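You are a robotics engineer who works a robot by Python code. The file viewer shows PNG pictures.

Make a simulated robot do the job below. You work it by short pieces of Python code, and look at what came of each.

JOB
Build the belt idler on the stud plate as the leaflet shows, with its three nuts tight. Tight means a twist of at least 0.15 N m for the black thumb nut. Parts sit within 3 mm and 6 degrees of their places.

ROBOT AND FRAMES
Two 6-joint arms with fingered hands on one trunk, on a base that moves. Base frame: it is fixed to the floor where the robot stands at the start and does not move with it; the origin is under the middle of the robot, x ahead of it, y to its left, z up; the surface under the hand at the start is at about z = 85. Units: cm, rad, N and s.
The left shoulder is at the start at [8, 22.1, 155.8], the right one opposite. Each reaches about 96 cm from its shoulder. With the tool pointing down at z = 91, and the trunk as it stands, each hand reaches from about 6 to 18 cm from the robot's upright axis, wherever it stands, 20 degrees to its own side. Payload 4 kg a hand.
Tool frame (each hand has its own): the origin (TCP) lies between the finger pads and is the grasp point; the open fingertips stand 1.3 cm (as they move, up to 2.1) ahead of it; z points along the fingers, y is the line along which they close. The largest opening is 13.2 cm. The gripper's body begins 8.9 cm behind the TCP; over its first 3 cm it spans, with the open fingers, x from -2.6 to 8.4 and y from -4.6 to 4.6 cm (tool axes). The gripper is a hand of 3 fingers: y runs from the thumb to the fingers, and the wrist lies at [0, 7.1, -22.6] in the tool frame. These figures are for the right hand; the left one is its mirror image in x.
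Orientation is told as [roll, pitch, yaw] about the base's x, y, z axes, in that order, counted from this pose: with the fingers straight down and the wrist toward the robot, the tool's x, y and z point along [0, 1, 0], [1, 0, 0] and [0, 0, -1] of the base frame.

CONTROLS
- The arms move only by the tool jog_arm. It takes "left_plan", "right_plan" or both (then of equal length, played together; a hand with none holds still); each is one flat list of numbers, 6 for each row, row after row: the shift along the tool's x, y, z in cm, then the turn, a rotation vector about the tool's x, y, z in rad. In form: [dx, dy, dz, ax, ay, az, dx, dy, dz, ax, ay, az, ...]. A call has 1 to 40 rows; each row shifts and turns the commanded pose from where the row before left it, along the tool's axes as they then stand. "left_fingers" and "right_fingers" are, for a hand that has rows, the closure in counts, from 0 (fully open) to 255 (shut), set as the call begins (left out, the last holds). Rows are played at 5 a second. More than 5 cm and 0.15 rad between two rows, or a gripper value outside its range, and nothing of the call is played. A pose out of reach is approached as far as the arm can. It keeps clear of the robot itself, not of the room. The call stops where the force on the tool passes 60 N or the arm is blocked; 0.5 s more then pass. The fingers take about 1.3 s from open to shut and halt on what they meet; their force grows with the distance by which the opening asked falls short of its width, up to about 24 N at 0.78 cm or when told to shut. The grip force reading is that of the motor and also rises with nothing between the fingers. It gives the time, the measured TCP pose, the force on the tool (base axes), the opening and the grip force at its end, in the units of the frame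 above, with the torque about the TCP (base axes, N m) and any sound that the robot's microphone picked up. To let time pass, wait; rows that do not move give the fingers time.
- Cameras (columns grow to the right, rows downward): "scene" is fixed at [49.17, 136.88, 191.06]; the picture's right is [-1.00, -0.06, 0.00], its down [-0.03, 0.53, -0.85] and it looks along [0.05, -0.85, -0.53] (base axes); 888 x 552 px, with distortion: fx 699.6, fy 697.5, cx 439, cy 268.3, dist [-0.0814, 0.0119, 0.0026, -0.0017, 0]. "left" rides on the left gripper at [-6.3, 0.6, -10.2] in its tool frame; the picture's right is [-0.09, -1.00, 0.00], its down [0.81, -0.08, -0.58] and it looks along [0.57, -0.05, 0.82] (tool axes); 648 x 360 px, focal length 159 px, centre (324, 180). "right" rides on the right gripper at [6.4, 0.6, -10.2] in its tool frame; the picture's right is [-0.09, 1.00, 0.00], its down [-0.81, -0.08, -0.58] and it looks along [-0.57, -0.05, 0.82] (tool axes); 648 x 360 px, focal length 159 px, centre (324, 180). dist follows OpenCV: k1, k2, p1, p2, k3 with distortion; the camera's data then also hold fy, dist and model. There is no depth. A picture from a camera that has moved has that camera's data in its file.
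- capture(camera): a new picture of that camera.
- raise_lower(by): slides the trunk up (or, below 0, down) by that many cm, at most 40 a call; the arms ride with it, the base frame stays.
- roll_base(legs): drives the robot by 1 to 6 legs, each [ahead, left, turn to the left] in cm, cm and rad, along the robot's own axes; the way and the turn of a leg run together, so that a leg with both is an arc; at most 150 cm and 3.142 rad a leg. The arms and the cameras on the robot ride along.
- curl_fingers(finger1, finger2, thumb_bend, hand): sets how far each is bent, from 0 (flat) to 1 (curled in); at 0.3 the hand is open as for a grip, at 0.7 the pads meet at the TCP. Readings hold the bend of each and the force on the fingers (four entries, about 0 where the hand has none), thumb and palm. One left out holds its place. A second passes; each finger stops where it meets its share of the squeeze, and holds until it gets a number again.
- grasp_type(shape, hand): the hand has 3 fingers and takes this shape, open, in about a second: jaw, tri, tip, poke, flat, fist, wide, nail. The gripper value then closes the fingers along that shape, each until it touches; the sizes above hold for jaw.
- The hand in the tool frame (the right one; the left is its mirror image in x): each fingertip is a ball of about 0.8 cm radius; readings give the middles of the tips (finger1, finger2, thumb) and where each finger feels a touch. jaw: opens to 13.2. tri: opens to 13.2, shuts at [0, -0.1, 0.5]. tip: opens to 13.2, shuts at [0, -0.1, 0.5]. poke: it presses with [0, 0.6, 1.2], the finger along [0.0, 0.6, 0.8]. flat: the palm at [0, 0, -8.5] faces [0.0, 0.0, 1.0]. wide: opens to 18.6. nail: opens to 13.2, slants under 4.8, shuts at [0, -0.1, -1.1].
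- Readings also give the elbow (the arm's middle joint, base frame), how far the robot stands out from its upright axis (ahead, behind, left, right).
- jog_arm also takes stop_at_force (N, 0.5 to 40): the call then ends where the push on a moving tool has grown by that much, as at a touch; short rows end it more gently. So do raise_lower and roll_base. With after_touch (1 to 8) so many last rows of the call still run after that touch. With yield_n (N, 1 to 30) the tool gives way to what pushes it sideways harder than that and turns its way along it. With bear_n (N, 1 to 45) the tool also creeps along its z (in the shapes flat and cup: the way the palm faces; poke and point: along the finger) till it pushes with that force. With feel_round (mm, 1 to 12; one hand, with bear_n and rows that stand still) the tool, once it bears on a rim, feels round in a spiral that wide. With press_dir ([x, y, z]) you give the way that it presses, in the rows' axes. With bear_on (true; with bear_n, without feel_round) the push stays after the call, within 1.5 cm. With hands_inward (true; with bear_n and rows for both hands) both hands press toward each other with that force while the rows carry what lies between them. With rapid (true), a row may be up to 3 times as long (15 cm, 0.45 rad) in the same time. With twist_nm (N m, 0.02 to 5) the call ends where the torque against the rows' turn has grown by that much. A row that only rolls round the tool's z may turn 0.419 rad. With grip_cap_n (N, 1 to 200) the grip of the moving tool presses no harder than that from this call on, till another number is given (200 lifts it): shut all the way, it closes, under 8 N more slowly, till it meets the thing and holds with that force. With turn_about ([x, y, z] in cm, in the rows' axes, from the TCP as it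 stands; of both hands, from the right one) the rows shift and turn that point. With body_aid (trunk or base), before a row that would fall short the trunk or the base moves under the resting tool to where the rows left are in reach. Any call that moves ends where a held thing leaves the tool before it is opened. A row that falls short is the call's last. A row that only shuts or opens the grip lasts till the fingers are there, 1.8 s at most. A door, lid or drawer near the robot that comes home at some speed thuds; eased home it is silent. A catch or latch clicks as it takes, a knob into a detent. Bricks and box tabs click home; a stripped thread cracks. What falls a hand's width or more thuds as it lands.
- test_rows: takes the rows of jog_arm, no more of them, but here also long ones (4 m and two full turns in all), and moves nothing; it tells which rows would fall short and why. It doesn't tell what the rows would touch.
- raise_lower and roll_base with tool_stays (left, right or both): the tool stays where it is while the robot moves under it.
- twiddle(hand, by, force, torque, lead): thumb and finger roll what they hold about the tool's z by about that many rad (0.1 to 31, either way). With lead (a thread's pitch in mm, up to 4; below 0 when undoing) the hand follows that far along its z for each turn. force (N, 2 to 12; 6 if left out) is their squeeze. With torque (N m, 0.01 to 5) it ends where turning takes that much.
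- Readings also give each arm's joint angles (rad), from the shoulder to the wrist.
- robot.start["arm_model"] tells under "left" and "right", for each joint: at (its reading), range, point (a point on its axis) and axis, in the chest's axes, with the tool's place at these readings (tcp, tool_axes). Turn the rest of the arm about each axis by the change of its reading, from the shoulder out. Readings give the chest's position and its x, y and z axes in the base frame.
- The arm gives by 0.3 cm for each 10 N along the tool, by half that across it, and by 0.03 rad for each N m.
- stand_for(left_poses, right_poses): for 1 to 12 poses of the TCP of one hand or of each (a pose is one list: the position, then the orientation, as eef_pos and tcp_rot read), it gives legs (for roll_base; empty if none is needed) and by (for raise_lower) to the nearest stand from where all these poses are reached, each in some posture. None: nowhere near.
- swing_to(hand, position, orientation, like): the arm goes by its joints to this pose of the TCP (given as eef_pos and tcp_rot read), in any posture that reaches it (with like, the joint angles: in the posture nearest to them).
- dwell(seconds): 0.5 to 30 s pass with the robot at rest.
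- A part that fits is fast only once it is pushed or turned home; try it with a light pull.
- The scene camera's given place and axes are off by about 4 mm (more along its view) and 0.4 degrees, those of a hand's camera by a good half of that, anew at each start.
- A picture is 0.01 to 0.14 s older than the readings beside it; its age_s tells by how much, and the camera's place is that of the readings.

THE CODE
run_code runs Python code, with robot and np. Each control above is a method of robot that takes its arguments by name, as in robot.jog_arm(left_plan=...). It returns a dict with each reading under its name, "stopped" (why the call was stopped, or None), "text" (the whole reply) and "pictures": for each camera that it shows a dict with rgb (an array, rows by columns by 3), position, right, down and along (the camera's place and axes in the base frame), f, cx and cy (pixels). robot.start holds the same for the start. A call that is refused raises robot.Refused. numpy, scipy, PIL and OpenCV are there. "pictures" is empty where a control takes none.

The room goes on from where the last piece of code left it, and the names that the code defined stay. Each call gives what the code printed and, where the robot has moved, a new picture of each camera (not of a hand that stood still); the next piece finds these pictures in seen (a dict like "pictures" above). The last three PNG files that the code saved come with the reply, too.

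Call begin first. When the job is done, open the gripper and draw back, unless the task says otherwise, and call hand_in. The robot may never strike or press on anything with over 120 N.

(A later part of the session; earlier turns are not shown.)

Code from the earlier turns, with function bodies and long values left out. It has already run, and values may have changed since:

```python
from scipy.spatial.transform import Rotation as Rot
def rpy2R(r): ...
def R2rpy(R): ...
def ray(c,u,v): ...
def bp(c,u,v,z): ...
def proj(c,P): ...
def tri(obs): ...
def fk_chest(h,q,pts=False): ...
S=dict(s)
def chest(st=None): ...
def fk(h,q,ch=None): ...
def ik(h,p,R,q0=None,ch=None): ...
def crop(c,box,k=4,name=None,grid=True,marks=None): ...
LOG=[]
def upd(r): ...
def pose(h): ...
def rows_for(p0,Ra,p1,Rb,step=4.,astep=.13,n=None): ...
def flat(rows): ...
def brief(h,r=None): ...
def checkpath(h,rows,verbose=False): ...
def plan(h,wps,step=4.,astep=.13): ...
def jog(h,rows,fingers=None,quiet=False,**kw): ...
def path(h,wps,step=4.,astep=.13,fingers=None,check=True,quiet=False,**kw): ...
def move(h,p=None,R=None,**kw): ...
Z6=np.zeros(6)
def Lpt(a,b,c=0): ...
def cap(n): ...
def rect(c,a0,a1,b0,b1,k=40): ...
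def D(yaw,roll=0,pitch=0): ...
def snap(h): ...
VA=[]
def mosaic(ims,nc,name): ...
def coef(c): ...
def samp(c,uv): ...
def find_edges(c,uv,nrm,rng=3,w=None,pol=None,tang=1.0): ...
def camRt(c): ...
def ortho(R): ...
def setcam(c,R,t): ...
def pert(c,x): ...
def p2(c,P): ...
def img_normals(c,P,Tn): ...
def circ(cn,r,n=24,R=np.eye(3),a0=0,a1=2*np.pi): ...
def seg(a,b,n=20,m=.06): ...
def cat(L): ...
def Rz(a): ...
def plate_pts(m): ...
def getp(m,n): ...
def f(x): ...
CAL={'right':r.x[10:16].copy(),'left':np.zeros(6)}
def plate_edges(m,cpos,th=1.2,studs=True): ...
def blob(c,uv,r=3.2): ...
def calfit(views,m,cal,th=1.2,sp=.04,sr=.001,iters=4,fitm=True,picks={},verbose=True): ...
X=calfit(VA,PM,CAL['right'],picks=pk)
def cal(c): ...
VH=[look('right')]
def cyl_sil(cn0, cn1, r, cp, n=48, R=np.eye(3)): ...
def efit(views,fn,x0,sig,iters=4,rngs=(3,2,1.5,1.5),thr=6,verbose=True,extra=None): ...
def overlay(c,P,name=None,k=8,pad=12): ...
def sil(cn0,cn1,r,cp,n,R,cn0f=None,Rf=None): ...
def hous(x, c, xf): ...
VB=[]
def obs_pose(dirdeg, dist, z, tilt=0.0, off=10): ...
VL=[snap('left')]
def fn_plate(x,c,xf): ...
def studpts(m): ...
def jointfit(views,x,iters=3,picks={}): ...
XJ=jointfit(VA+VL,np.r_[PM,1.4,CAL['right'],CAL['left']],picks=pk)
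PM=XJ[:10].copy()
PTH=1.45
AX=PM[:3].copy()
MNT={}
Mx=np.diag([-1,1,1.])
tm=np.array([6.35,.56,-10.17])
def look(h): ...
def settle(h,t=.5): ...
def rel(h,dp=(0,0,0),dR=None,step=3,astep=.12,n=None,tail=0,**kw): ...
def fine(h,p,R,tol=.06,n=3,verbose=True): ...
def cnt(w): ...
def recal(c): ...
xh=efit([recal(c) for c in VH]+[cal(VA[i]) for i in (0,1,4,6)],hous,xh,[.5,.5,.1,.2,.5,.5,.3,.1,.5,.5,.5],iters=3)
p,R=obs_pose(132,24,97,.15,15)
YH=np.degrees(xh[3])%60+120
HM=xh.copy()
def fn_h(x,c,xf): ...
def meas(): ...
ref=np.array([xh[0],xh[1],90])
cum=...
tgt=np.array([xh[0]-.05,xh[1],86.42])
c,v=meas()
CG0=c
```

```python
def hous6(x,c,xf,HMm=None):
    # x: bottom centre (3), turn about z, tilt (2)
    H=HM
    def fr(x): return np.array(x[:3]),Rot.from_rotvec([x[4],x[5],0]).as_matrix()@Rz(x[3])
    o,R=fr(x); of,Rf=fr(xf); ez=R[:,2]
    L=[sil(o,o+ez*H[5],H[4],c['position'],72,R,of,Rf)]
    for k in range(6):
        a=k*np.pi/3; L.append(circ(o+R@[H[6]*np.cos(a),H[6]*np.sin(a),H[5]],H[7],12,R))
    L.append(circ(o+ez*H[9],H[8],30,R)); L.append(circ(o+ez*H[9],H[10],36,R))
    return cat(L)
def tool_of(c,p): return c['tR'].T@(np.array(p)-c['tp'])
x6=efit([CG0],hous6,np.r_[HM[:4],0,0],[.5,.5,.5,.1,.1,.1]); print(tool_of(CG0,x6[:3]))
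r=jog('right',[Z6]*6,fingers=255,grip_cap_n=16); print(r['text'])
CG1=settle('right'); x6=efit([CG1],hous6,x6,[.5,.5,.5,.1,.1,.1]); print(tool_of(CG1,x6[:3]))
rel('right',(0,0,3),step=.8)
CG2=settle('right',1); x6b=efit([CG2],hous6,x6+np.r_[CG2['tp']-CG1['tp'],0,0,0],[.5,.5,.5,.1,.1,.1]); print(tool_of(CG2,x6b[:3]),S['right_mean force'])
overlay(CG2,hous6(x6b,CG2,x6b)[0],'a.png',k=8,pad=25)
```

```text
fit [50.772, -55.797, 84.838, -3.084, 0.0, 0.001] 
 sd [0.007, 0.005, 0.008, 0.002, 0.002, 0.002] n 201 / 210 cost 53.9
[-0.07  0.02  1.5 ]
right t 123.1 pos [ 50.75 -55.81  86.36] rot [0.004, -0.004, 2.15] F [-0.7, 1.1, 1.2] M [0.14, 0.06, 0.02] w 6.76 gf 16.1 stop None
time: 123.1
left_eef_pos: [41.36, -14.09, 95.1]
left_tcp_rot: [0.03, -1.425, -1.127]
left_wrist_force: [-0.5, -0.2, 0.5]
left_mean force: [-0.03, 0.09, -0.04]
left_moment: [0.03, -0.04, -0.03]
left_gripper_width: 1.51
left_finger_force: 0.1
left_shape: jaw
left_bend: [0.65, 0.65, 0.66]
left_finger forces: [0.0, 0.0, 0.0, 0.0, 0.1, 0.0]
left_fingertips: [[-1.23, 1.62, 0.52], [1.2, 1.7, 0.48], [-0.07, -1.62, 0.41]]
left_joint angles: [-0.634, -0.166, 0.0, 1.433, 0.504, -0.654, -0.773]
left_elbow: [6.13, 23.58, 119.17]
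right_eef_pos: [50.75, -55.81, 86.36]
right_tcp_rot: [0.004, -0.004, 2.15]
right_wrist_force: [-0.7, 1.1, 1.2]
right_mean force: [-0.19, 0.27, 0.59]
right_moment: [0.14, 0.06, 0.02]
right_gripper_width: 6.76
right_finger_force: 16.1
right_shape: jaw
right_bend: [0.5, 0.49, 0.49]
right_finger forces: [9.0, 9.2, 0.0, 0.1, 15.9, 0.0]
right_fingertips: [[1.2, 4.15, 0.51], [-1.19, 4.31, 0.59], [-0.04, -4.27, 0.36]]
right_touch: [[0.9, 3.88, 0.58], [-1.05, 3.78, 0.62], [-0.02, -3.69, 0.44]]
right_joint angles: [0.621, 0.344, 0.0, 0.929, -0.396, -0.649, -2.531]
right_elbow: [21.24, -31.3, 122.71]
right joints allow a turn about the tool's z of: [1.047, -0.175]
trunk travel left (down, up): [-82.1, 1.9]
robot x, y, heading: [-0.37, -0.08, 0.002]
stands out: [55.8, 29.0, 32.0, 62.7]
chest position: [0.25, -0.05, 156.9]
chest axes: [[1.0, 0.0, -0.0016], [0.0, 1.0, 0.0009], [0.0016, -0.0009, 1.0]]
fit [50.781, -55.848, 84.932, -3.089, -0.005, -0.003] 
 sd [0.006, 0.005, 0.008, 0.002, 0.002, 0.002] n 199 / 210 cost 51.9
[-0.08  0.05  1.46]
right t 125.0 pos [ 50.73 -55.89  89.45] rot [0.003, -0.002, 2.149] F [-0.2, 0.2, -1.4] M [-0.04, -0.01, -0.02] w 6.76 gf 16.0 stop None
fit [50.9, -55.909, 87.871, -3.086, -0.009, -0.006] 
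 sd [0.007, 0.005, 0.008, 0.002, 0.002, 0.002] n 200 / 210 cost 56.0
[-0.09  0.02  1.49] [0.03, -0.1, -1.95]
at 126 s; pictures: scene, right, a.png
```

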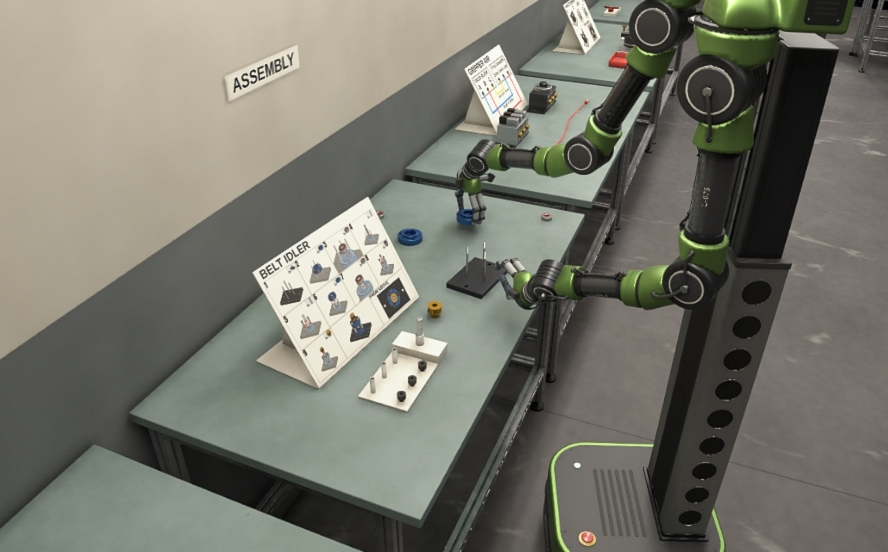

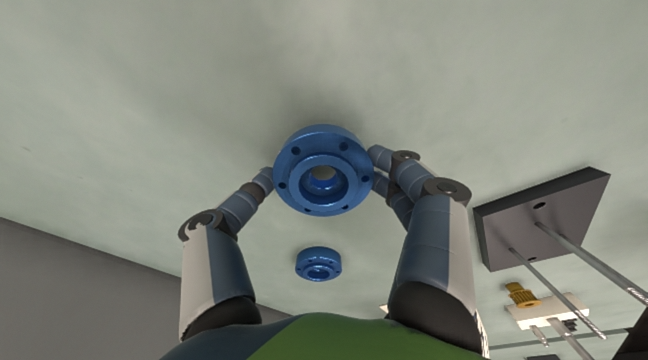

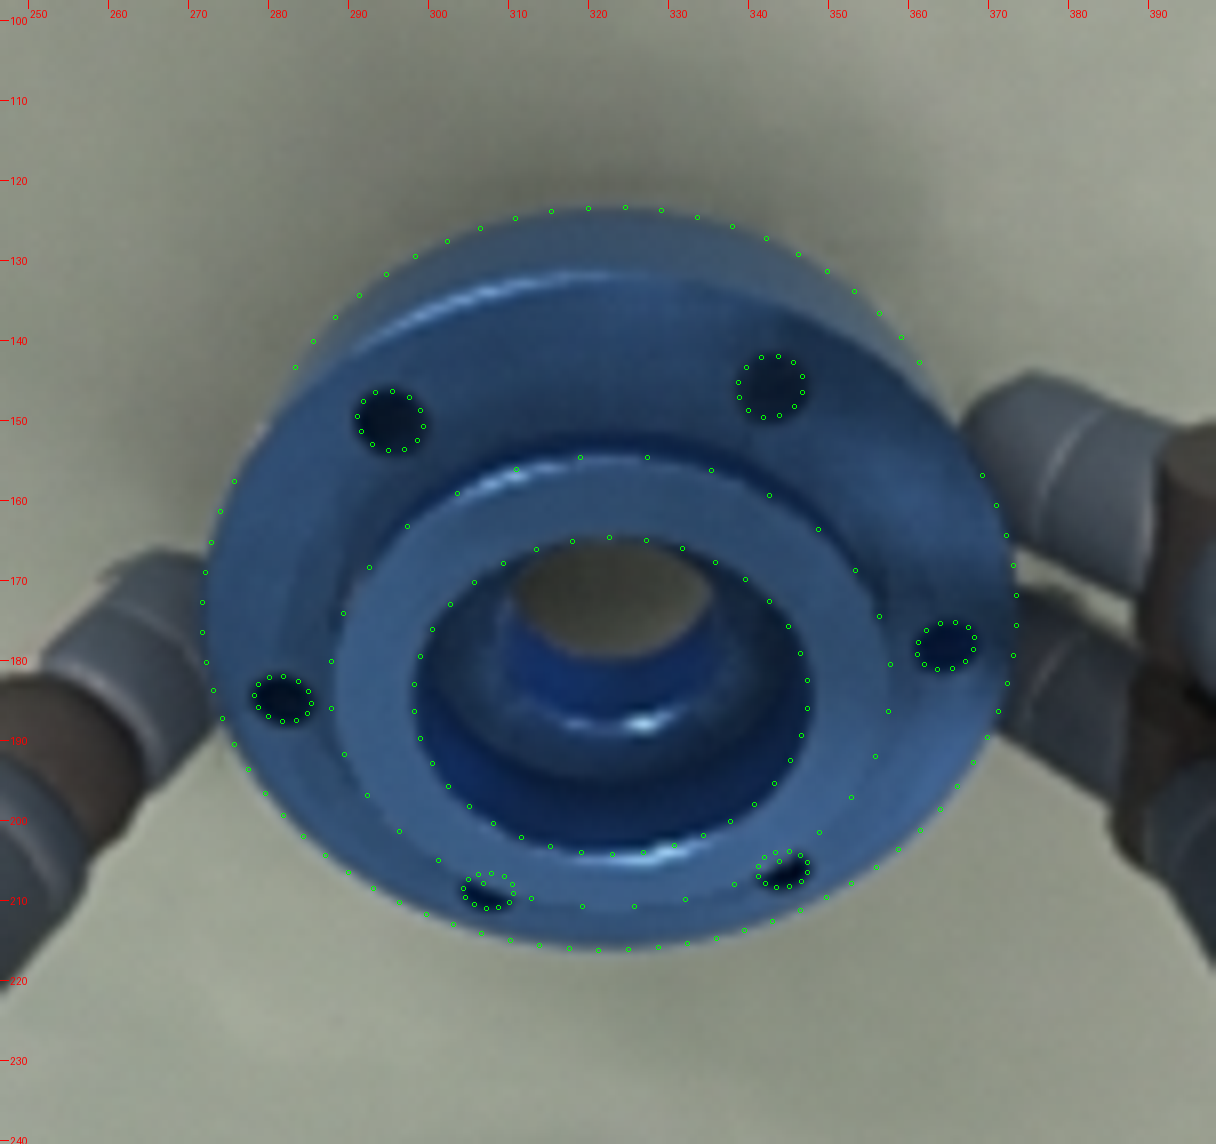

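```python
def R6(x): return Rot.from_rotvec([x[4],x[5],0]).as_matrix()@Rz(x[3])
def x6_of(p,R):
    ez=R[:,2]; ax=np.cross([0,0,1],ez); rv=ax/ max(np.linalg.norm(ax),1e-9)*np.arcsin(min(1,np.linalg.norm(ax)))
    Rr=Rot.from_rotvec(rv).as_matrix().T@R
    return np.r_[p,np.arctan2(Rr[1,0],Rr[0,0]),rv[:2]]
GH=(tool_of(CG2,x6b[:3]),CG2['tR'].T@R6(x6b))
def tcp_for(G,p,R):
    Rt=R@G[1].T; return np.array(p)-Rt@G[0],Rt
thH=PM[3]-np.pi/3; print(thH,x6b[3])
p,R=tcp_for(GH,[AX[0],AX[1],96.6],Rz(thH)); print(p,R2rpy(R))
path('right',[([50.8,-55.9,101],None),([p[0],p[1],101],R),(p,R)],step=3)
CR=settle('right'); CLf=look('left')
def rot90(im): return im.rotate(-90,expand=True)
rot90(crop(CLf,(230,50,410,190),7,grid=False)).save('a.png')
crop(CR,(240,20,410,230),6,'b.png')
```

```text
-3.1143630582154778 -3.0856775331457946
[ 47.45 -26.16  98.09] [ 0.   -0.01  2.12]
right t 127.9 pos [ 50.28 -49.72 101.27] rot [0.004, 0.002, 2.149] F [-0.2, -1.0, 0.5] M [0.07, 0.04, -0.01] w 2.66 gf 0.0 stop stopped in row 8 (right hand): the held thing left the tool; the commanded pose is now the measured one
at 129 s; pictures: scene, right, a.png, b.png
```

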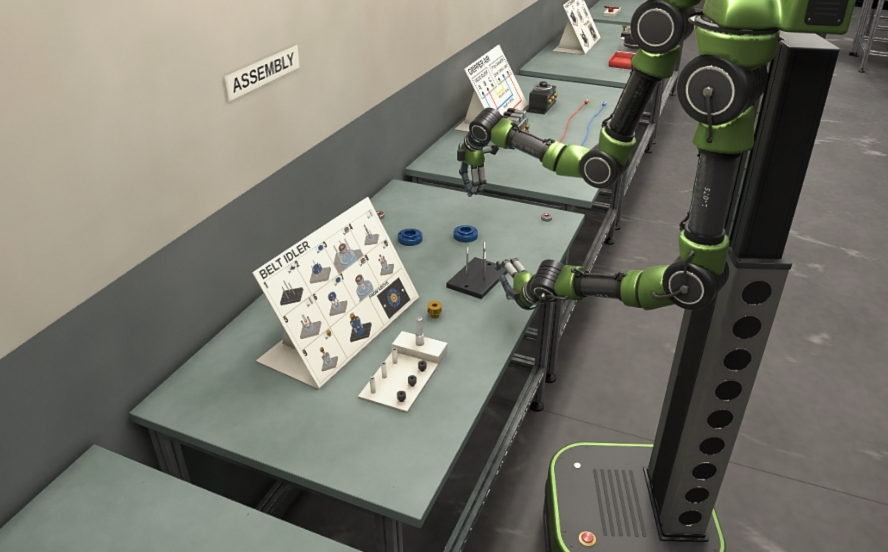

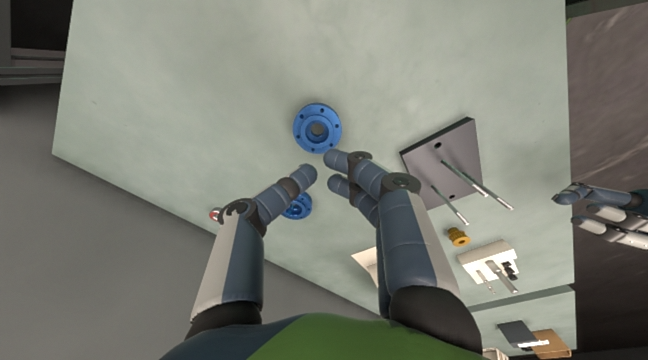

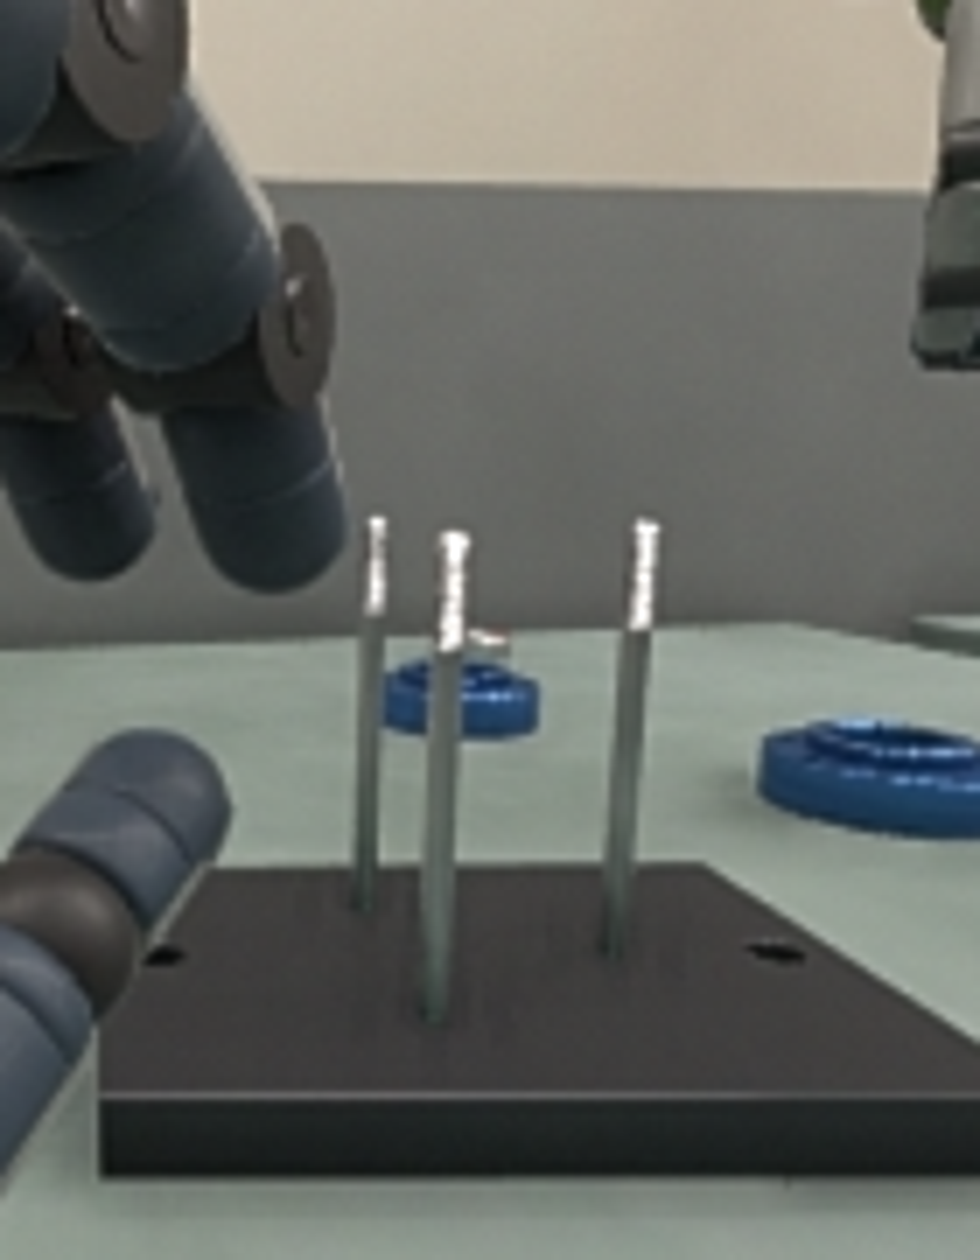

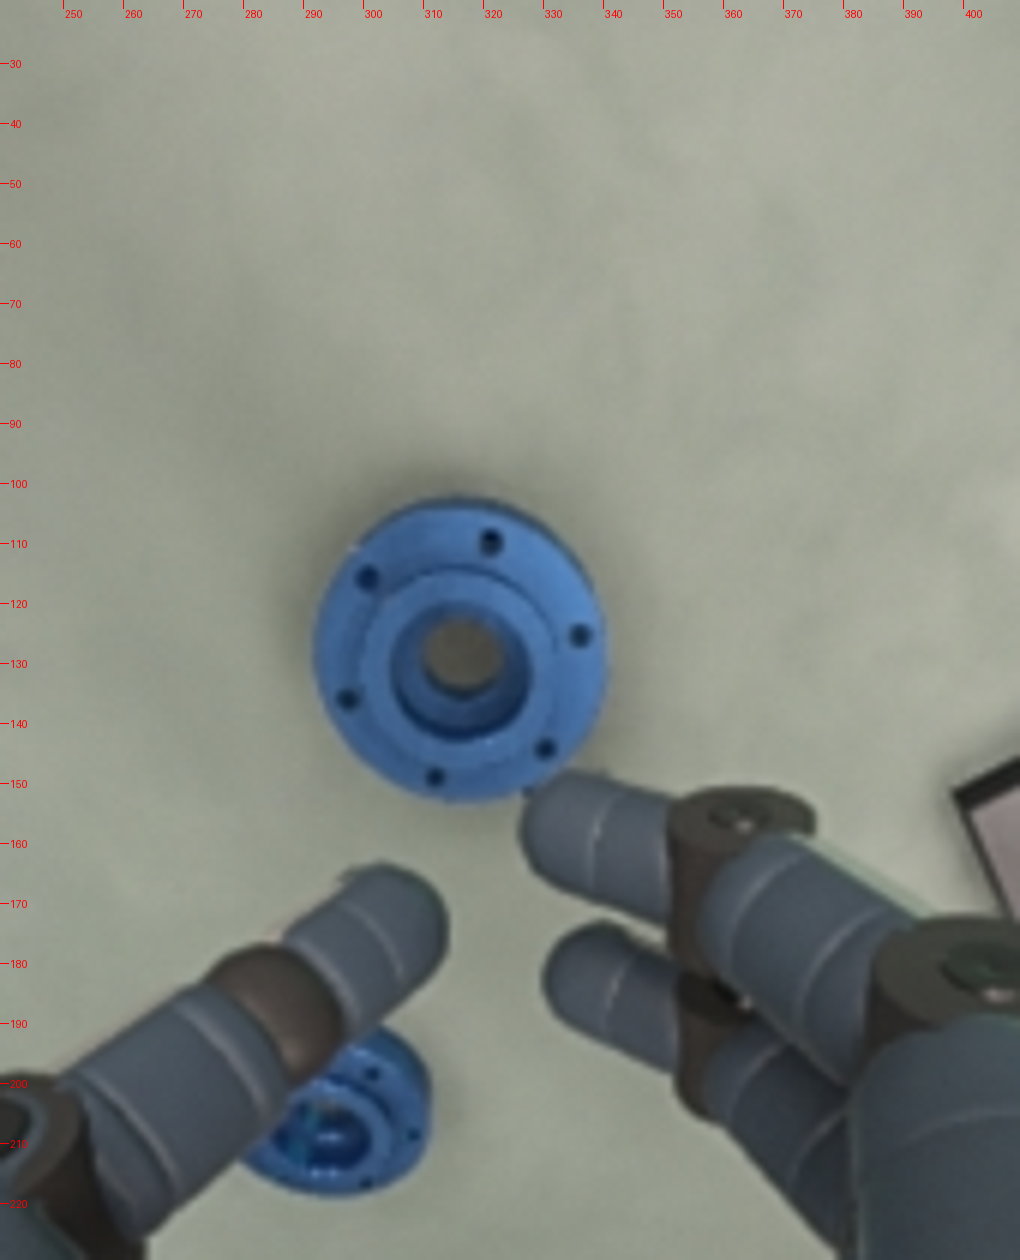

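```python
print(LOG[-1]); print(LOG[-2])
hp=[(321.2,109.7),(336.2,125.3),(330.4,144.2),(312,149),(297.4,135.9),(300.7,115.7)]
H=np.array([bp(CR,*p,86.7) for p in hp]);o=H.mean(0); th=np.arctan2(*(H[0]-o)[1::-1])
x6=efit([CR],hous6,[o[0],o[1],84.87,th,0,0],[.5,.5,.05,.1,.01,.01]); print(np.degrees(x6[3])%60)
```

```text
time: 127.9
left_eef_pos: [41.38, -14.07, 95.08]
left_tcp_rot: [0.028, -1.425, -1.125]
left_wrist_force: [0.2, -0.2, 0.6]
left_moment: [0.0, 0.01, 0.01]
left_gripper_width: 1.51
left_finger_force: 0.0
left_shape: jaw
left_bend: [0.65, 0.65, 0.66]
left_finger forces: [0.1, 0.0, 0.0, 0.1, 0.0, 0.1]
left_fingertips: [[-1.23, 1.62, 0.52], [1.2, 1.7, 0.48], [-0.07, -1.62, 0.41]]
left_joint angles: [-0.632, -0.166, 0.0, 1.431, 0.504, -0.654, -0.773]
left_elbow: [6.13, 23.58, 119.17]
right_eef_pos: [50.28, -49.72, 101.27]
right_tcp_rot: [0.004, 0.002, 2.149]
right_wrist_force: [-0.2, -1.0, 0.5]
right_moment: [0.07, 0.04, -0.01]
right_gripper_width: 2.66
right_finger_force: 0.0
right_shape: jaw
right_bend: [0.63, 0.62, 0.62]
right_finger forces: [0.1, 0.0, 0.0, 0.1, 0.0, 0.0]
right_fingertips: [[1.19, 2.0, 0.53], [-1.21, 2.12, 0.46], [0.03, -2.13, 0.43]]
right_joint angles: [0.515, 0.157, 0.0, 1.623, -0.332, -1.159, -2.628]
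right_elbow: [16.67, -26.74, 120.68]
right joints allow a turn about the tool's z of: [1.571, -0.175]
trunk travel left (down, up): [-82.1, 1.9]
robot x, y, heading: [-0.37, -0.07, 0.002]
stands out: [54.7, 29.0, 32.0, 55.8]
chest position: [0.25, -0.04, 156.9]
chest axes: [[1.0, 0.0, -0.0017], [0.0, 1.0, 0.0009], [0.0017, -0.0009, 1.0]]
heard: thud
stopped in row 8 (right hand): the held thing left the tool; the commanded pose is now the measured one
time: 125.0
left_eef_pos: [41.37, -14.1, 95.1]
left_tcp_rot: [0.03, -1.425, -1.127]
left_wrist_force: [-0.6, 0.4, 0.3]
left_moment: [-0.02, -0.02, -0.01]
left_gripper_width: 1.51
left_finger_force: 0.0
left_shape: jaw
left_bend: [0.65, 0.65, 0.66]
left_finger forces: [0.1, 0.1, 0.0, 0.0, 0.0, 0.1]
left_fingertips: [[-1.23, 1.62, 0.52], [1.2, 1.7, 0.48], [-0.07, -1.62, 0.41]]
left_joint angles: [-0.634, -0.166, 0.0, 1.433, 0.504, -0.654, -0.773]
left_elbow: [6.13, 23.58, 119.17]
right_eef_pos: [50.73, -55.89, 89.45]
right_tcp_rot: [0.003, -0.002, 2.149]
right_wrist_force: [-0.2, 0.2, -1.4]
right_moment: [-0.04, -0.01, -0.02]
right_gripper_width: 6.76
right_finger_force: 16.0
right_shape: jaw
right_bend: [0.5, 0.49, 0.49]
right_finger forces: [8.1, 8.1, 0.0, 0.0, 16.1, 0.0]
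right_fingertips: [[1.2, 4.15, 0.51], [-1.19, 4.31, 0.59], [-0.04, -4.27, 0.36]]
right_touch: [[0.88, 3.71, 0.5], [-1.04, 3.7, 0.5], [0.01, -3.69, 0.38]]
right_joint angles: [0.623, 0.3, 0.0, 1.084, -0.351, -0.752, -2.594]
right_elbow: [20.15, -30.57, 122.17]
right joints allow a turn about the tool's z of: [1.396, -0.175]
trunk travel left (down, up): [-82.1, 1.9]
robot x, y, heading: [-0.37, -0.08, 0.002]
stands out: [55.7, 29.0, 31.9, 62.8]
chest position: [0.27, -0.09, 156.9]
chest axes: [[1.0, 0.0, -0.0018], [0.0, 1.0, 0.0012], [0.0018, -0.0012, 1.0]]
fit [51.471, -50.446, 84.85, -2.911, -0.002, 0.0] 
 sd [0.014, 0.011, 0.029, 0.003, 0.006, 0.005] n 205 / 210 cost 38.5
13.193212931573981
at 129 s; pictures: none, as the robot has not moved
```

```python
def smooth_rows(p0,Ra,p1,Rb,vmax=2.0,amax=.08,ramp=3):
    rv=Rot.from_matrix(Ra.T@Rb).as_rotvec()
    need=max(np.linalg.norm(p1-p0)/vmax,np.linalg.norm(rv)/amax,1e-6)
    n=1
    while True:
        w=np.minimum(1,np.minimum(np.arange(1,n+1),np.arange(n,0,-1))/(ramp+1))
        if w.sum()>=need: break
        n+=1
    w=w/w.sum(); rows=[];Rc=Ra.copy()
    for f in w:
        rows.append(np.r_[Rc.T@(p1-p0)*f,rv*f]); Rc=Rc@Rot.from_rotvec(rv*f).as_matrix()
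    return rows
def carry(h,wps,vmax=2.0,amax=.08,quiet=False,**kw):
    for w in wps:
        p,R=pose(h); p1=p if w[0] is None else np.array(w[0],float); R1=R if w[1] is None else w[1]
        rows=smooth_rows(p,R,p1,R1,vmax,amax)
        e,m,q=checkpath(h,rows)
        if e>.3 or m<.0: raise Exception('out of reach %s %s %s'%(e,m,q))
        for i in range(0,len(rows),40):
            r=jog(h,rows[i:i+40],quiet=quiet,**kw)
            if r['stopped'] or 'out of reach' in r['text']: raise Exception('stopped: %s'%r['text'])
    return r
def grasp_housing(x6,yaw,zt=86.36):
    move('right',[x6[0],x6[1],92],D(yaw),fingers=cnt(9.6))
    c=settle('right'); x6=efit([c],hous6,x6,[.5,.5,.05,.1,.01,.01])
    tgt=np.array([x6[0],x6[1],x6[2]+zt-84.85]); rel('right',tgt-c['tp'],D(yaw)@c['tR'].T,step=1,stop_at_force=6)
    for i in range(4):
        c=settle('right'); x6=efit([c],hous6,x6,[.5,.5,.5,.1,.05,.05],verbose=False); t=tool_of(c,x6[:3]); print('housing in tool',t)
        e=t-[0,0,zt-84.85]
        if np.linalg.norm(e)<.12: break
        rel('right',c['tR']@e,quiet=True)
    return x6
x6=grasp_housing(x6,133.2)
r=jog('right',[Z6]*6,fingers=255,grip_cap_n=200); print(S['right_finger forces'],S['right_touch'],S['right_fingertips'])
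CG1=settle('right'); x6=efit([CG1],hous6,x6,[.5,.5,.5,.1,.1,.1]); GH=(tool_of(CG1,x6[:3]),CG1['tR'].T@R6(x6)); print(GH[0])
def inhand(c,G,verbose=True):
    x=x6_of(c['tp']+c['tR']@G[0],c['tR']@G[1]); x=efit([c],hous6,x,[.5,.5,.5,.1,.1,.1],verbose=False)
    G2=(tool_of(c,x[:3]),c['tR'].T@R6(x))
    if verbose: print('in hand',np.round(G2[0],3),'turned',np.round(Rot.from_matrix(G2[1]@G[1].T).as_rotvec(),3).tolist(),'tilt',np.round(x[4:],3).tolist(),S['right_finger forces'],S['right_gripper_width'])
    return G2,x
rel('right',(0,0,1.5),step=.5); G2,_=inhand(settle('right',1),GH)
p,R=pose('right')
carry('right',[(p+[0,6,0],None)]); G2,_=inhand(settle('right',1),GH)
```

```text
right t 130.1 pos [ 51.48 -50.31  92.  ] rot [-0.004, 0.001, 2.325] F [-0.5, 0.6, -0.2] M [0.03, -0.01, 0.02] w 9.68 gf 0.1 stop None
fit [51.511, -50.434, 84.828, -2.91, -0.001, 0.0] 
 sd [0.008, 0.007, 0.014, 0.002, 0.004, 0.004] n 206 / 210 cost 39.4
right t 133.5 pos [ 51.71 -50.44  86.48] rot [-0.004, 0.003, 2.327] F [0.1, 0.4, -0.1] M [0.02, 0.0, 0.01] w 9.68 gf 0.1 stop None
housing in tool [0.13 0.19 1.56]
housing in tool [-0.03  0.01  1.45]
right t 136.7 pos [ 51.38 -50.38  86.45] rot [0.001, 0.002, 2.326] F [-0.3, 0.2, 2.3] M [0.13, 0.1, -0.07] w 6.67 gf 24.3 stop None
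[12.8, 13.1, 0.0, 0.0, 23.5, 0.1] [[1.06, 3.77, 0.62], [-1.09, 3.82, 0.56], [-0.02, -3.57, 0.44]] [[1.22, 4.2, 0.5], [-1.21, 4.19, 0.54], [0.01, -4.19, 0.29]]
fit [51.407, -50.383, 84.931, -2.914, -0.005, -0.006] 
 sd [0.006, 0.006, 0.008, 0.002, 0.003, 0.002] n 199 / 210 cost 58.5
[-0.05  0.09  1.47]
right t 138.4 pos [ 51.49 -50.36  87.8 ] rot [0.001, 0.0, 2.326] F [0.0, -0.5, -1.8] M [-0.01, 0.03, 0.01] w 6.69 gf 24.2 stop None
in hand [-0.06  0.09  1.48] turned [0.004, 0.0, 0.002] tilt [-0.008, -0.007] [12.2, 12.7, 0.0, 0.0, 24.7, 0.0] 6.69
right t 141.1 pos [ 51.22 -44.36  87.85] rot [0.003, 0.0, 2.326] F [0.1, -0.7, -1.7] M [-0.04, 0.02, 0.0] w 6.69 gf 23.8 stop None
in hand [-0.05  0.1   1.49] turned [-0.001, -0.0, -0.004] tilt [-0.004, -0.005] [12.2, 12.6, 0.1, 0.1, 24.7, 0.1] 6.69
at 142 s; pictures: scene, right
```

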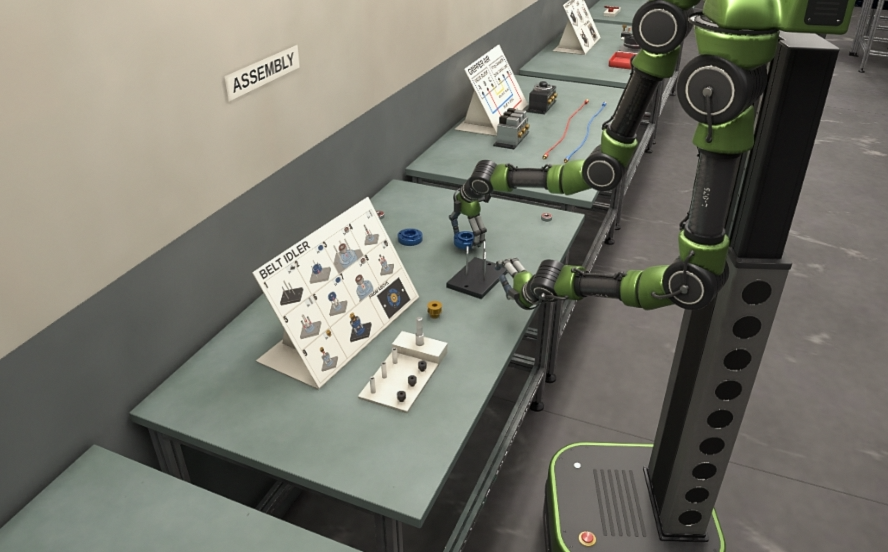

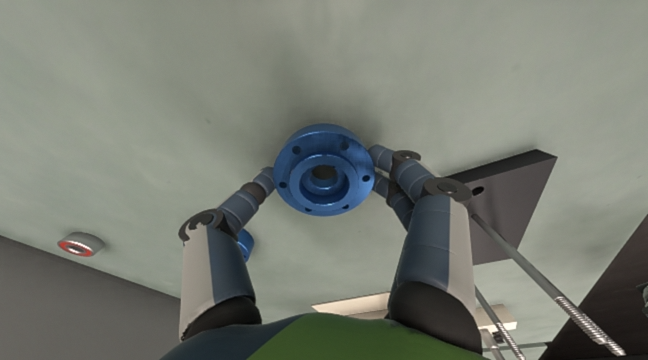

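```python
p,R=pose('right')
carry('right',[(p+[0,-12,0],None)],vmax=3,quiet=True); G2,_=inhand(settle('right'),GH)
carry('right',[(p+[0,0,0],D(122))],vmax=3,quiet=True); G2,_=inhand(settle('right'),GH)
carry('right',[(p+[0,0,5],None)],vmax=1,quiet=True); G2,_=inhand(settle('right'),GH)
carry('right',[([p[0],p[1],98.6],None)],vmax=1); G2,_=inhand(settle('right'),GH)
```

```text
in hand [-0.06  0.11  1.5 ] turned [0.0, -0.001, -0.001] tilt [-0.005, -0.005] [12.2, 12.6, 0.1, 0.0, 24.7, 0.0] 6.69
in hand [-0.06  0.1   1.48] turned [0.002, -0.001, -0.002] tilt [-0.006, -0.009] [12.2, 12.6, 0.1, 0.0, 24.6, 0.0] 6.69
in hand [-0.06  0.07  1.5 ] turned [-0.001, 0.008, -0.002] tilt [-0.008, 0.003] [13.3, 12.2, 0.0, 0.1, 25.2, 0.0] 6.69
right t 152.3 pos [ 51.22 -44.14  98.61] rot [-0.001, -0.001, 2.132] F [-0.2, 0.4, -1.7] M [-0.03, 0.01, 0.01] w 6.69 gf 24.1 stop None
in hand [-0.06  0.07  1.49] turned [0.002, 0.008, -0.001] tilt [-0.011, 0.001] [13.4, 12.1, 0.0, 0.1, 25.3, 0.1] 6.69
at 153 s; pictures: scene, right
```

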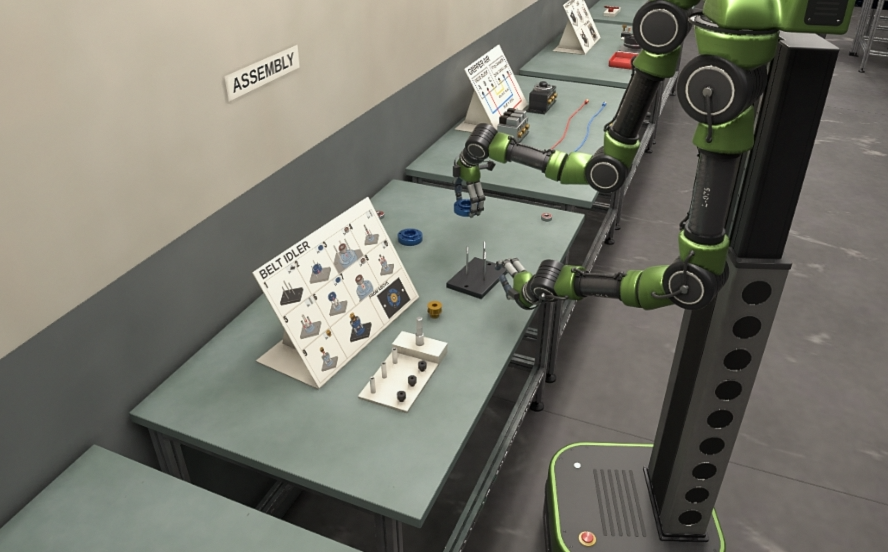

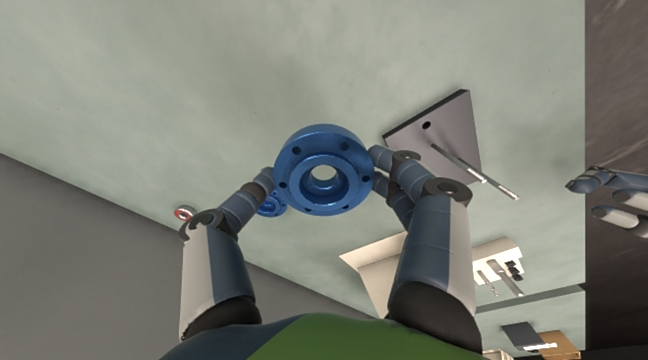

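```python
GH=G2
thH=x6_of(np.zeros(3),D(122)@GH[1])[3]; thH=PM[3]+np.round((thH-PM[3])/(np.pi/3))*np.pi/3
p,R=tcp_for(GH,[AX[0],AX[1],96.4],Rz(thH)); print(p,R2rpy(R))
carry('right',[([p[0],p[1],98.6],R)],vmax=1.2)
c=settle('right'); rel('right',p-c['tp'],R@c['tR'].T)
CR=settle('right'); CLf=look('left'); G2,xin=inhand(CR,GH)
rot90(crop(CLf,(230,50,410,190),7,grid=False)).save('a.png')
crop(CR,(240,20,410,230),6,'b.png')
```

```text
[ 47.5  -26.19  97.89] [-0.01 -0.01  2.12]
right t 157.1 pos [ 47.42 -26.23  98.44] rot [-0.006, -0.014, 2.123] F [0.3, -0.4, -1.6] M [0.0, 0.0, -0.02] w 6.68 gf 23.9 stop None
right t 158.2 pos [ 47.48 -26.24  97.82] rot [-0.009, -0.004, 2.123] F [-1.1, -0.8, -2.2] M [0.0, 0.0, 0.04] w 6.68 gf 24.1 stop None
in hand [-0.07  0.09  1.49] turned [-0.003, 0.004, 0.002] tilt [-0.007, 0.0] [13.4, 12.2, 0.1, 0.0, 25.0, 0.1] 6.68
at 159 s; pictures: scene, right, a.png, b.png
```

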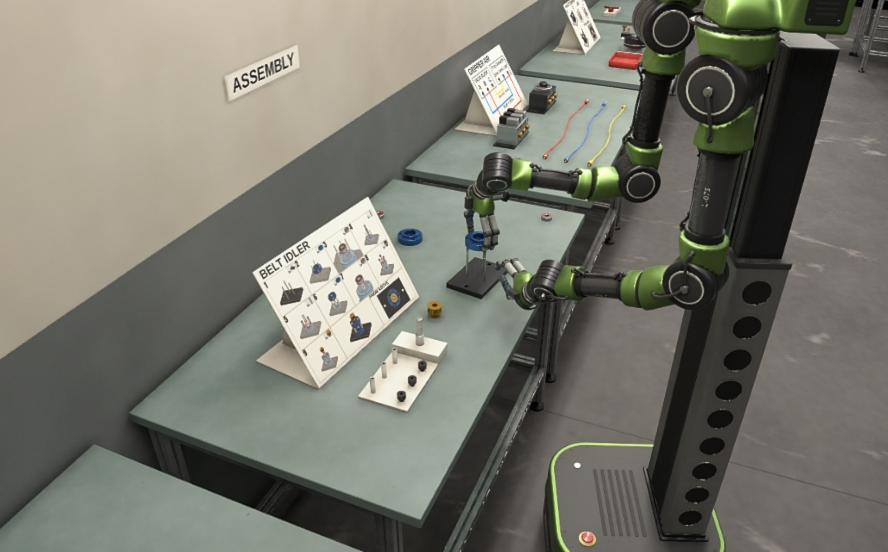

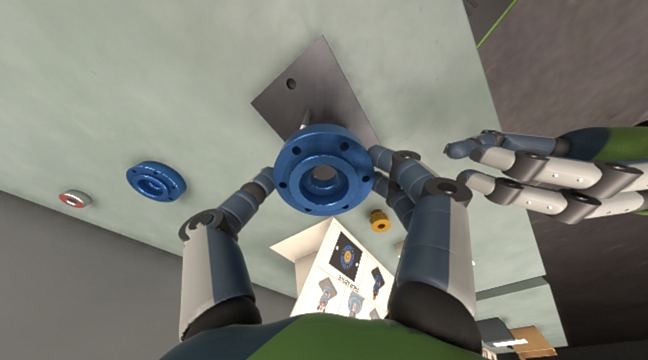

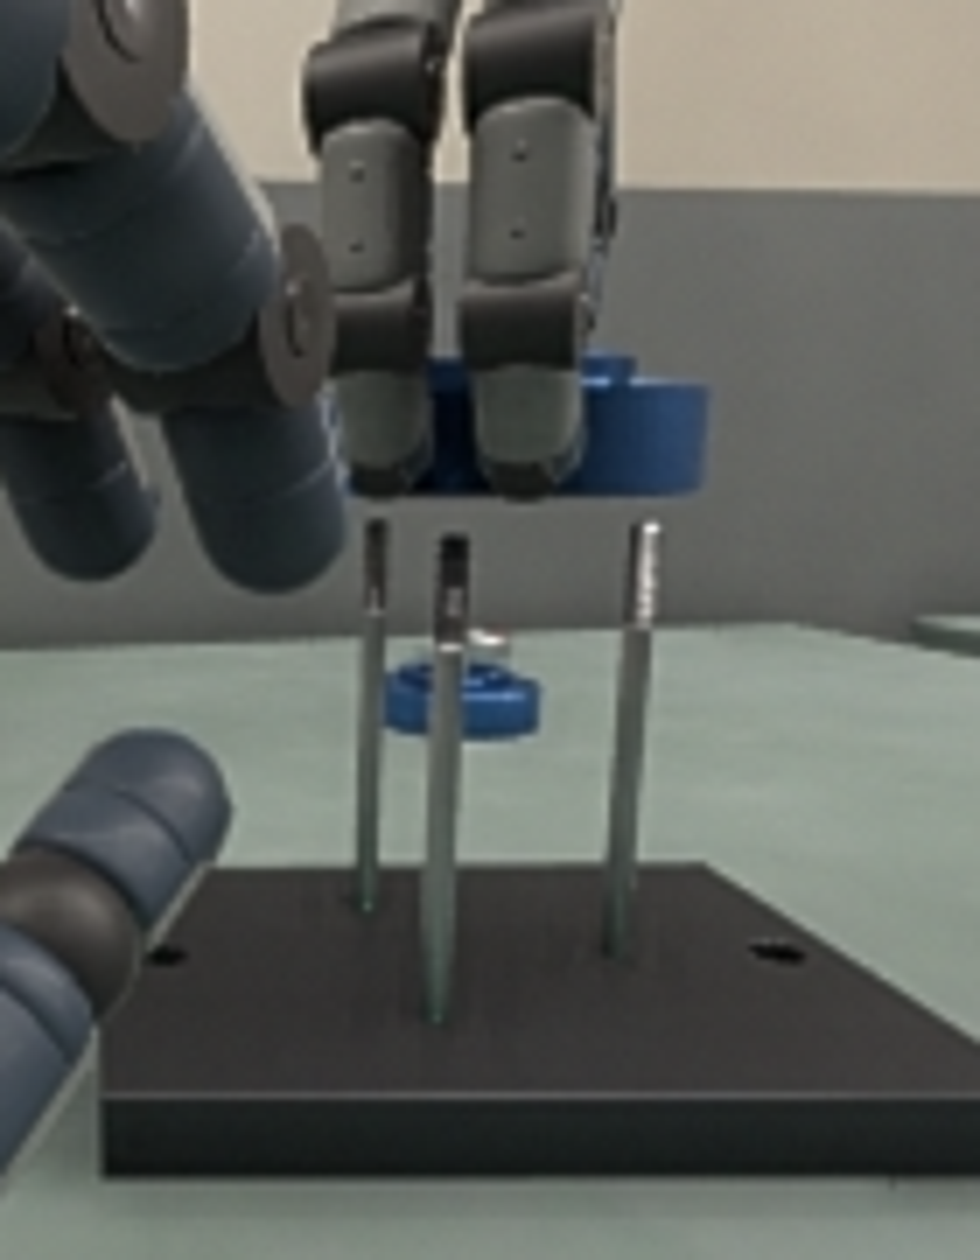

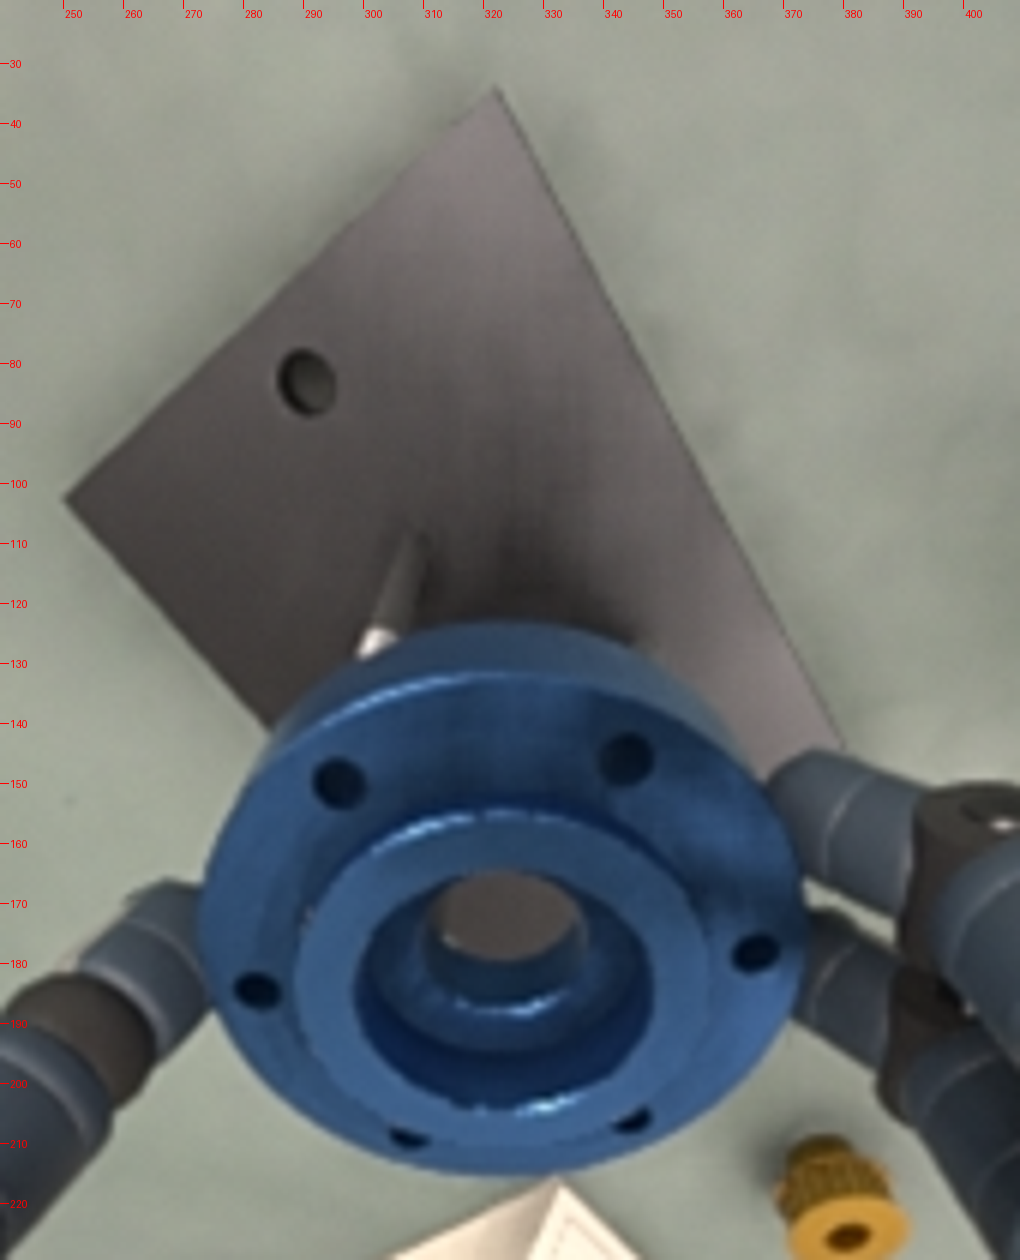

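```python
def reg(c,verbose=False,sig=(.12,.12,.06,.003),maskfn=None):
    # shift the camera so that the plate's edges fit
    P,Tn=plate_edges(PM,c['position'],PTH); uv,nr=img_normals(c,P,Tn)
    a=samp(c,uv+3.5*nr); b=samp(c,uv-3.5*nr)
    def tab(k): return (k[:,1]>k[:,0]+2)&(k[:,1]>k[:,2]-2)&(k[:,1]>70)
    def pl(k): return (k[:,0]>=k[:,1]-9)&(k[:,2]<k[:,0]+12)&(k[:,0]<k[:,2]+22)
    ok=(tab(a)&pl(b))|(tab(b)&pl(a))
    for j in (96,110):
        ok[j:j+14]=(pl(a[j:j+14])&pl(b[j:j+14])).mean()>.9
    if maskfn is not None: ok&=maskfn(uv)
    def fn(x,c,xf):
        m=PM.copy(); m[:4]=x; P,Tn=plate_edges(m,c['position'],PTH); return P[ok],Tn[ok]
    x=efit([c],fn,PM[:4],sig,iters=2,rngs=(2.5,1.5),verbose=verbose)
    Rc=Rz(PM[3]-x[3]); R,t=camRt(c)
    d=setcam(c,Rc@R,PM[:3]+Rc@(t-x[:3])); d['tp']=PM[:3]+Rc@(c['tp']-x[:3]); d['tR']=Rc@c['tR']; d['regd']=x-PM[:4]; d['ok']=ok
    return d
CRr=reg(CR,True); print(CRr['regd']); G2,xin=inhand(CRr,GH); print(xin[:3]-AX,xin[3]-thH)
CLr=reg(CLf,True); print(CLr['regd'])
def hous_side(x,c,n=40):
    o=x[:3];R=R6(x); ez=R[:,2]
    return np.vstack([circ(o,HM[4],n,R)[0],circ(o+ez*HM[5],HM[4],n,R)[0],circ(o+ez*HM[9],HM[8],n,R)[0]])
im=crop(CLr,(270,75,330,150),14,grid=False,marks=p2(CLr,np.vstack([hous_side(xin,CLr),studpts(PM)]))); rot90(im).save('a.png')
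overlay(CRr,plate_edges(PM,CRr['position'],PTH)[0][CRr['ok']],'b.png',k=5)
```

```text
fit [47.547, -26.015, 86.236, -2.067] 
 sd [0.009, 0.008, 0.031, 0.002] n 56 / 56 cost 11.0
[ 0.04  0.07 -0.07  0.  ]
in hand [-0.07  0.09  1.49] turned [-0.003, 0.004, 0.002] tilt [-0.007, 0.0] [13.4, 12.2, 0.1, 0.0, 25.0, 0.1] 6.68
[ 0.01 -0.01 10.04] -0.0016796470064259772
fit [47.476, -26.044, 86.329, -2.064] 
 sd [0.017, 0.02, 0.013, 0.002] n 102 / 103 cost 17.2
[-0.04  0.04  0.02  0.  ]
at 159 s; pictures: a.png, b.png
```

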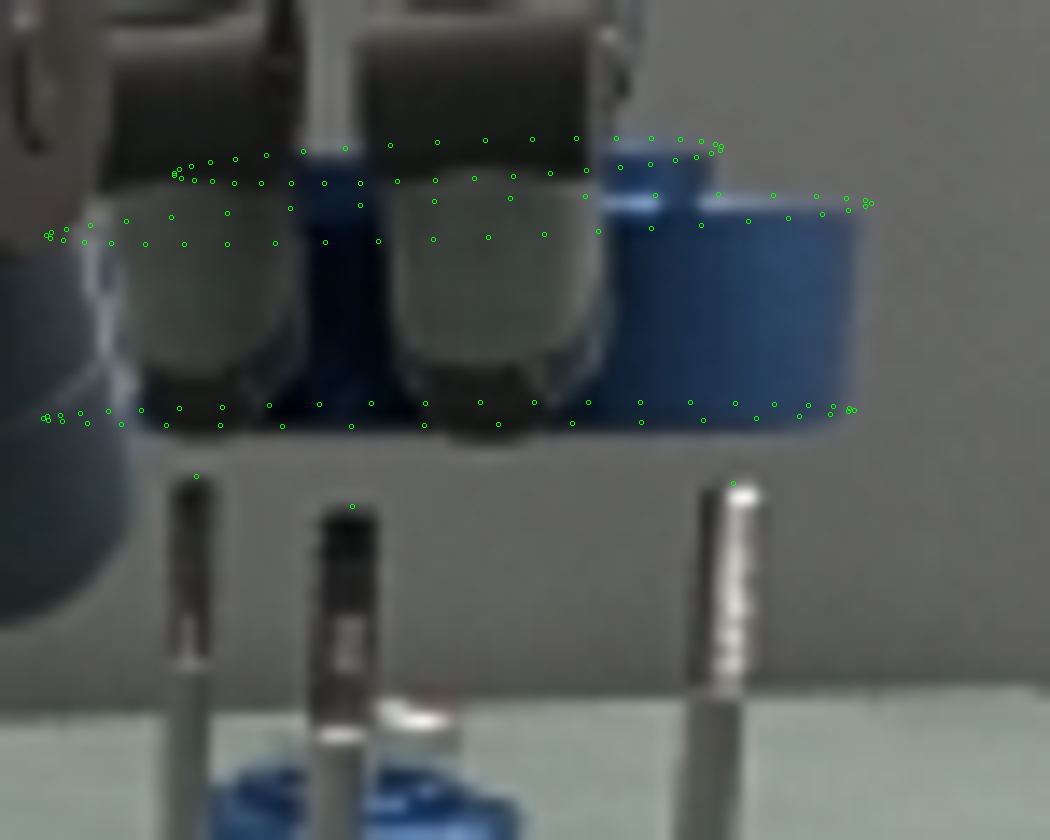

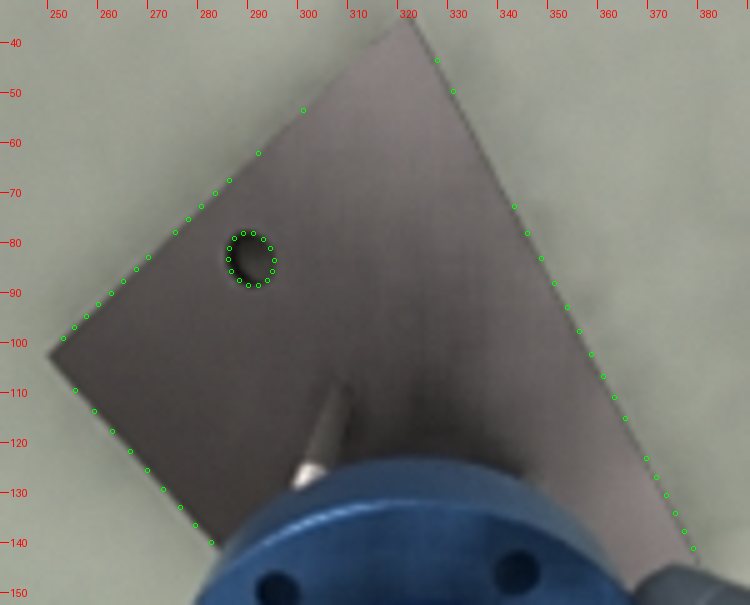

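```python
def trunk(by,f=None,stay=None,h='right'):
    kw={}
    if f: kw['stop_at_force']=f
    if stay: kw['tool_stays']=stay
    r=upd(robot.raise_lower(by=by,**kw)); LOG.append(r['text']); brief(h,r)
    for l in r['text'].split('\n'):
        if 'heard' in l or 'stopped' in l: print('   ',l)
    return r
def force(h='right',t=1):
    r=upd(robot.dwell(seconds=t)); print('   meanF',r[h+'_mean force'],'M',r[h+'_moment'],'fingers',r[h+'_finger forces'],'w',r[h+'_gripper_width']); return np.array(r[h+'_mean force'])
for d in (-.5,-.3,-.3,-.5):
    r=trunk(d,4); F=force()
    if r['stopped'] or F[2]>1: break
CR=reg(look('right')); G2,xin=inhand(CR,GH); print(xin[:3]-AX,xin[3]-thH)
CLf=look('left'); rot90(crop(CLf,(230,50,410,190),6,grid=False)).save('a.png')
```

```text
right t 159.7 pos [ 47.44 -26.23  97.49] rot [-0.009, -0.003, 2.122] F [0.8, 0.8, -2.1] M [0.01, -0.02, 0.0] w 6.68 gf 24.1 stop None
   meanF [0.24, -0.28, -1.76] M [-0.02, -0.01, -0.02] fingers [13.4, 12.2, 0.0, 0.0, 25.1, 0.1] w 6.68
right t 161.5 pos [ 47.53 -26.27  97.09] rot [-0.009, -0.001, 2.123] F [-0.5, 0.5, -2.5] M [0.03, 0.0, -0.02] w 6.68 gf 23.9 stop None
   meanF [0.22, 0.16, -1.63] M [-0.02, 0.04, -0.01] fingers [13.5, 12.2, 0.1, 0.0, 25.1, 0.1] w 6.68
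right t 163.4 pos [ 47.48 -26.23  96.83] rot [-0.009, -0.001, 2.123] F [0.0, -0.5, -1.4] M [-0.03, -0.01, 0.0] w 6.68 gf 23.8 stop None
   meanF [0.01, 0.0, -2.03] M [0.0, 0.03, 0.01] fingers [13.5, 12.2, 0.1, 0.0, 25.1, 0.0] w 6.68
right t 165.3 pos [ 47.48 -26.31  96.22] rot [-0.009, -0.001, 2.123] F [0.2, 0.2, -2.1] M [-0.01, -0.01, -0.01] w 6.68 gf 24.3 stop None
   meanF [0.04, 0.43, -1.6] M [0.01, -0.01, 0.03] fingers [13.4, 12.2, 0.1, 0.1, 25.1, 0.0] w 6.68
in hand [-0.07  0.09  1.49] turned [-0.003, 0.005, 0.001] tilt [-0.006, 0.0] [13.4, 12.2, 0.1, 0.1, 25.1, 0.0] 6.68
[-0.01 -0.06  8.43] 7.959237221299986e-06
at 166 s; pictures: scene, right, left, a.png
```

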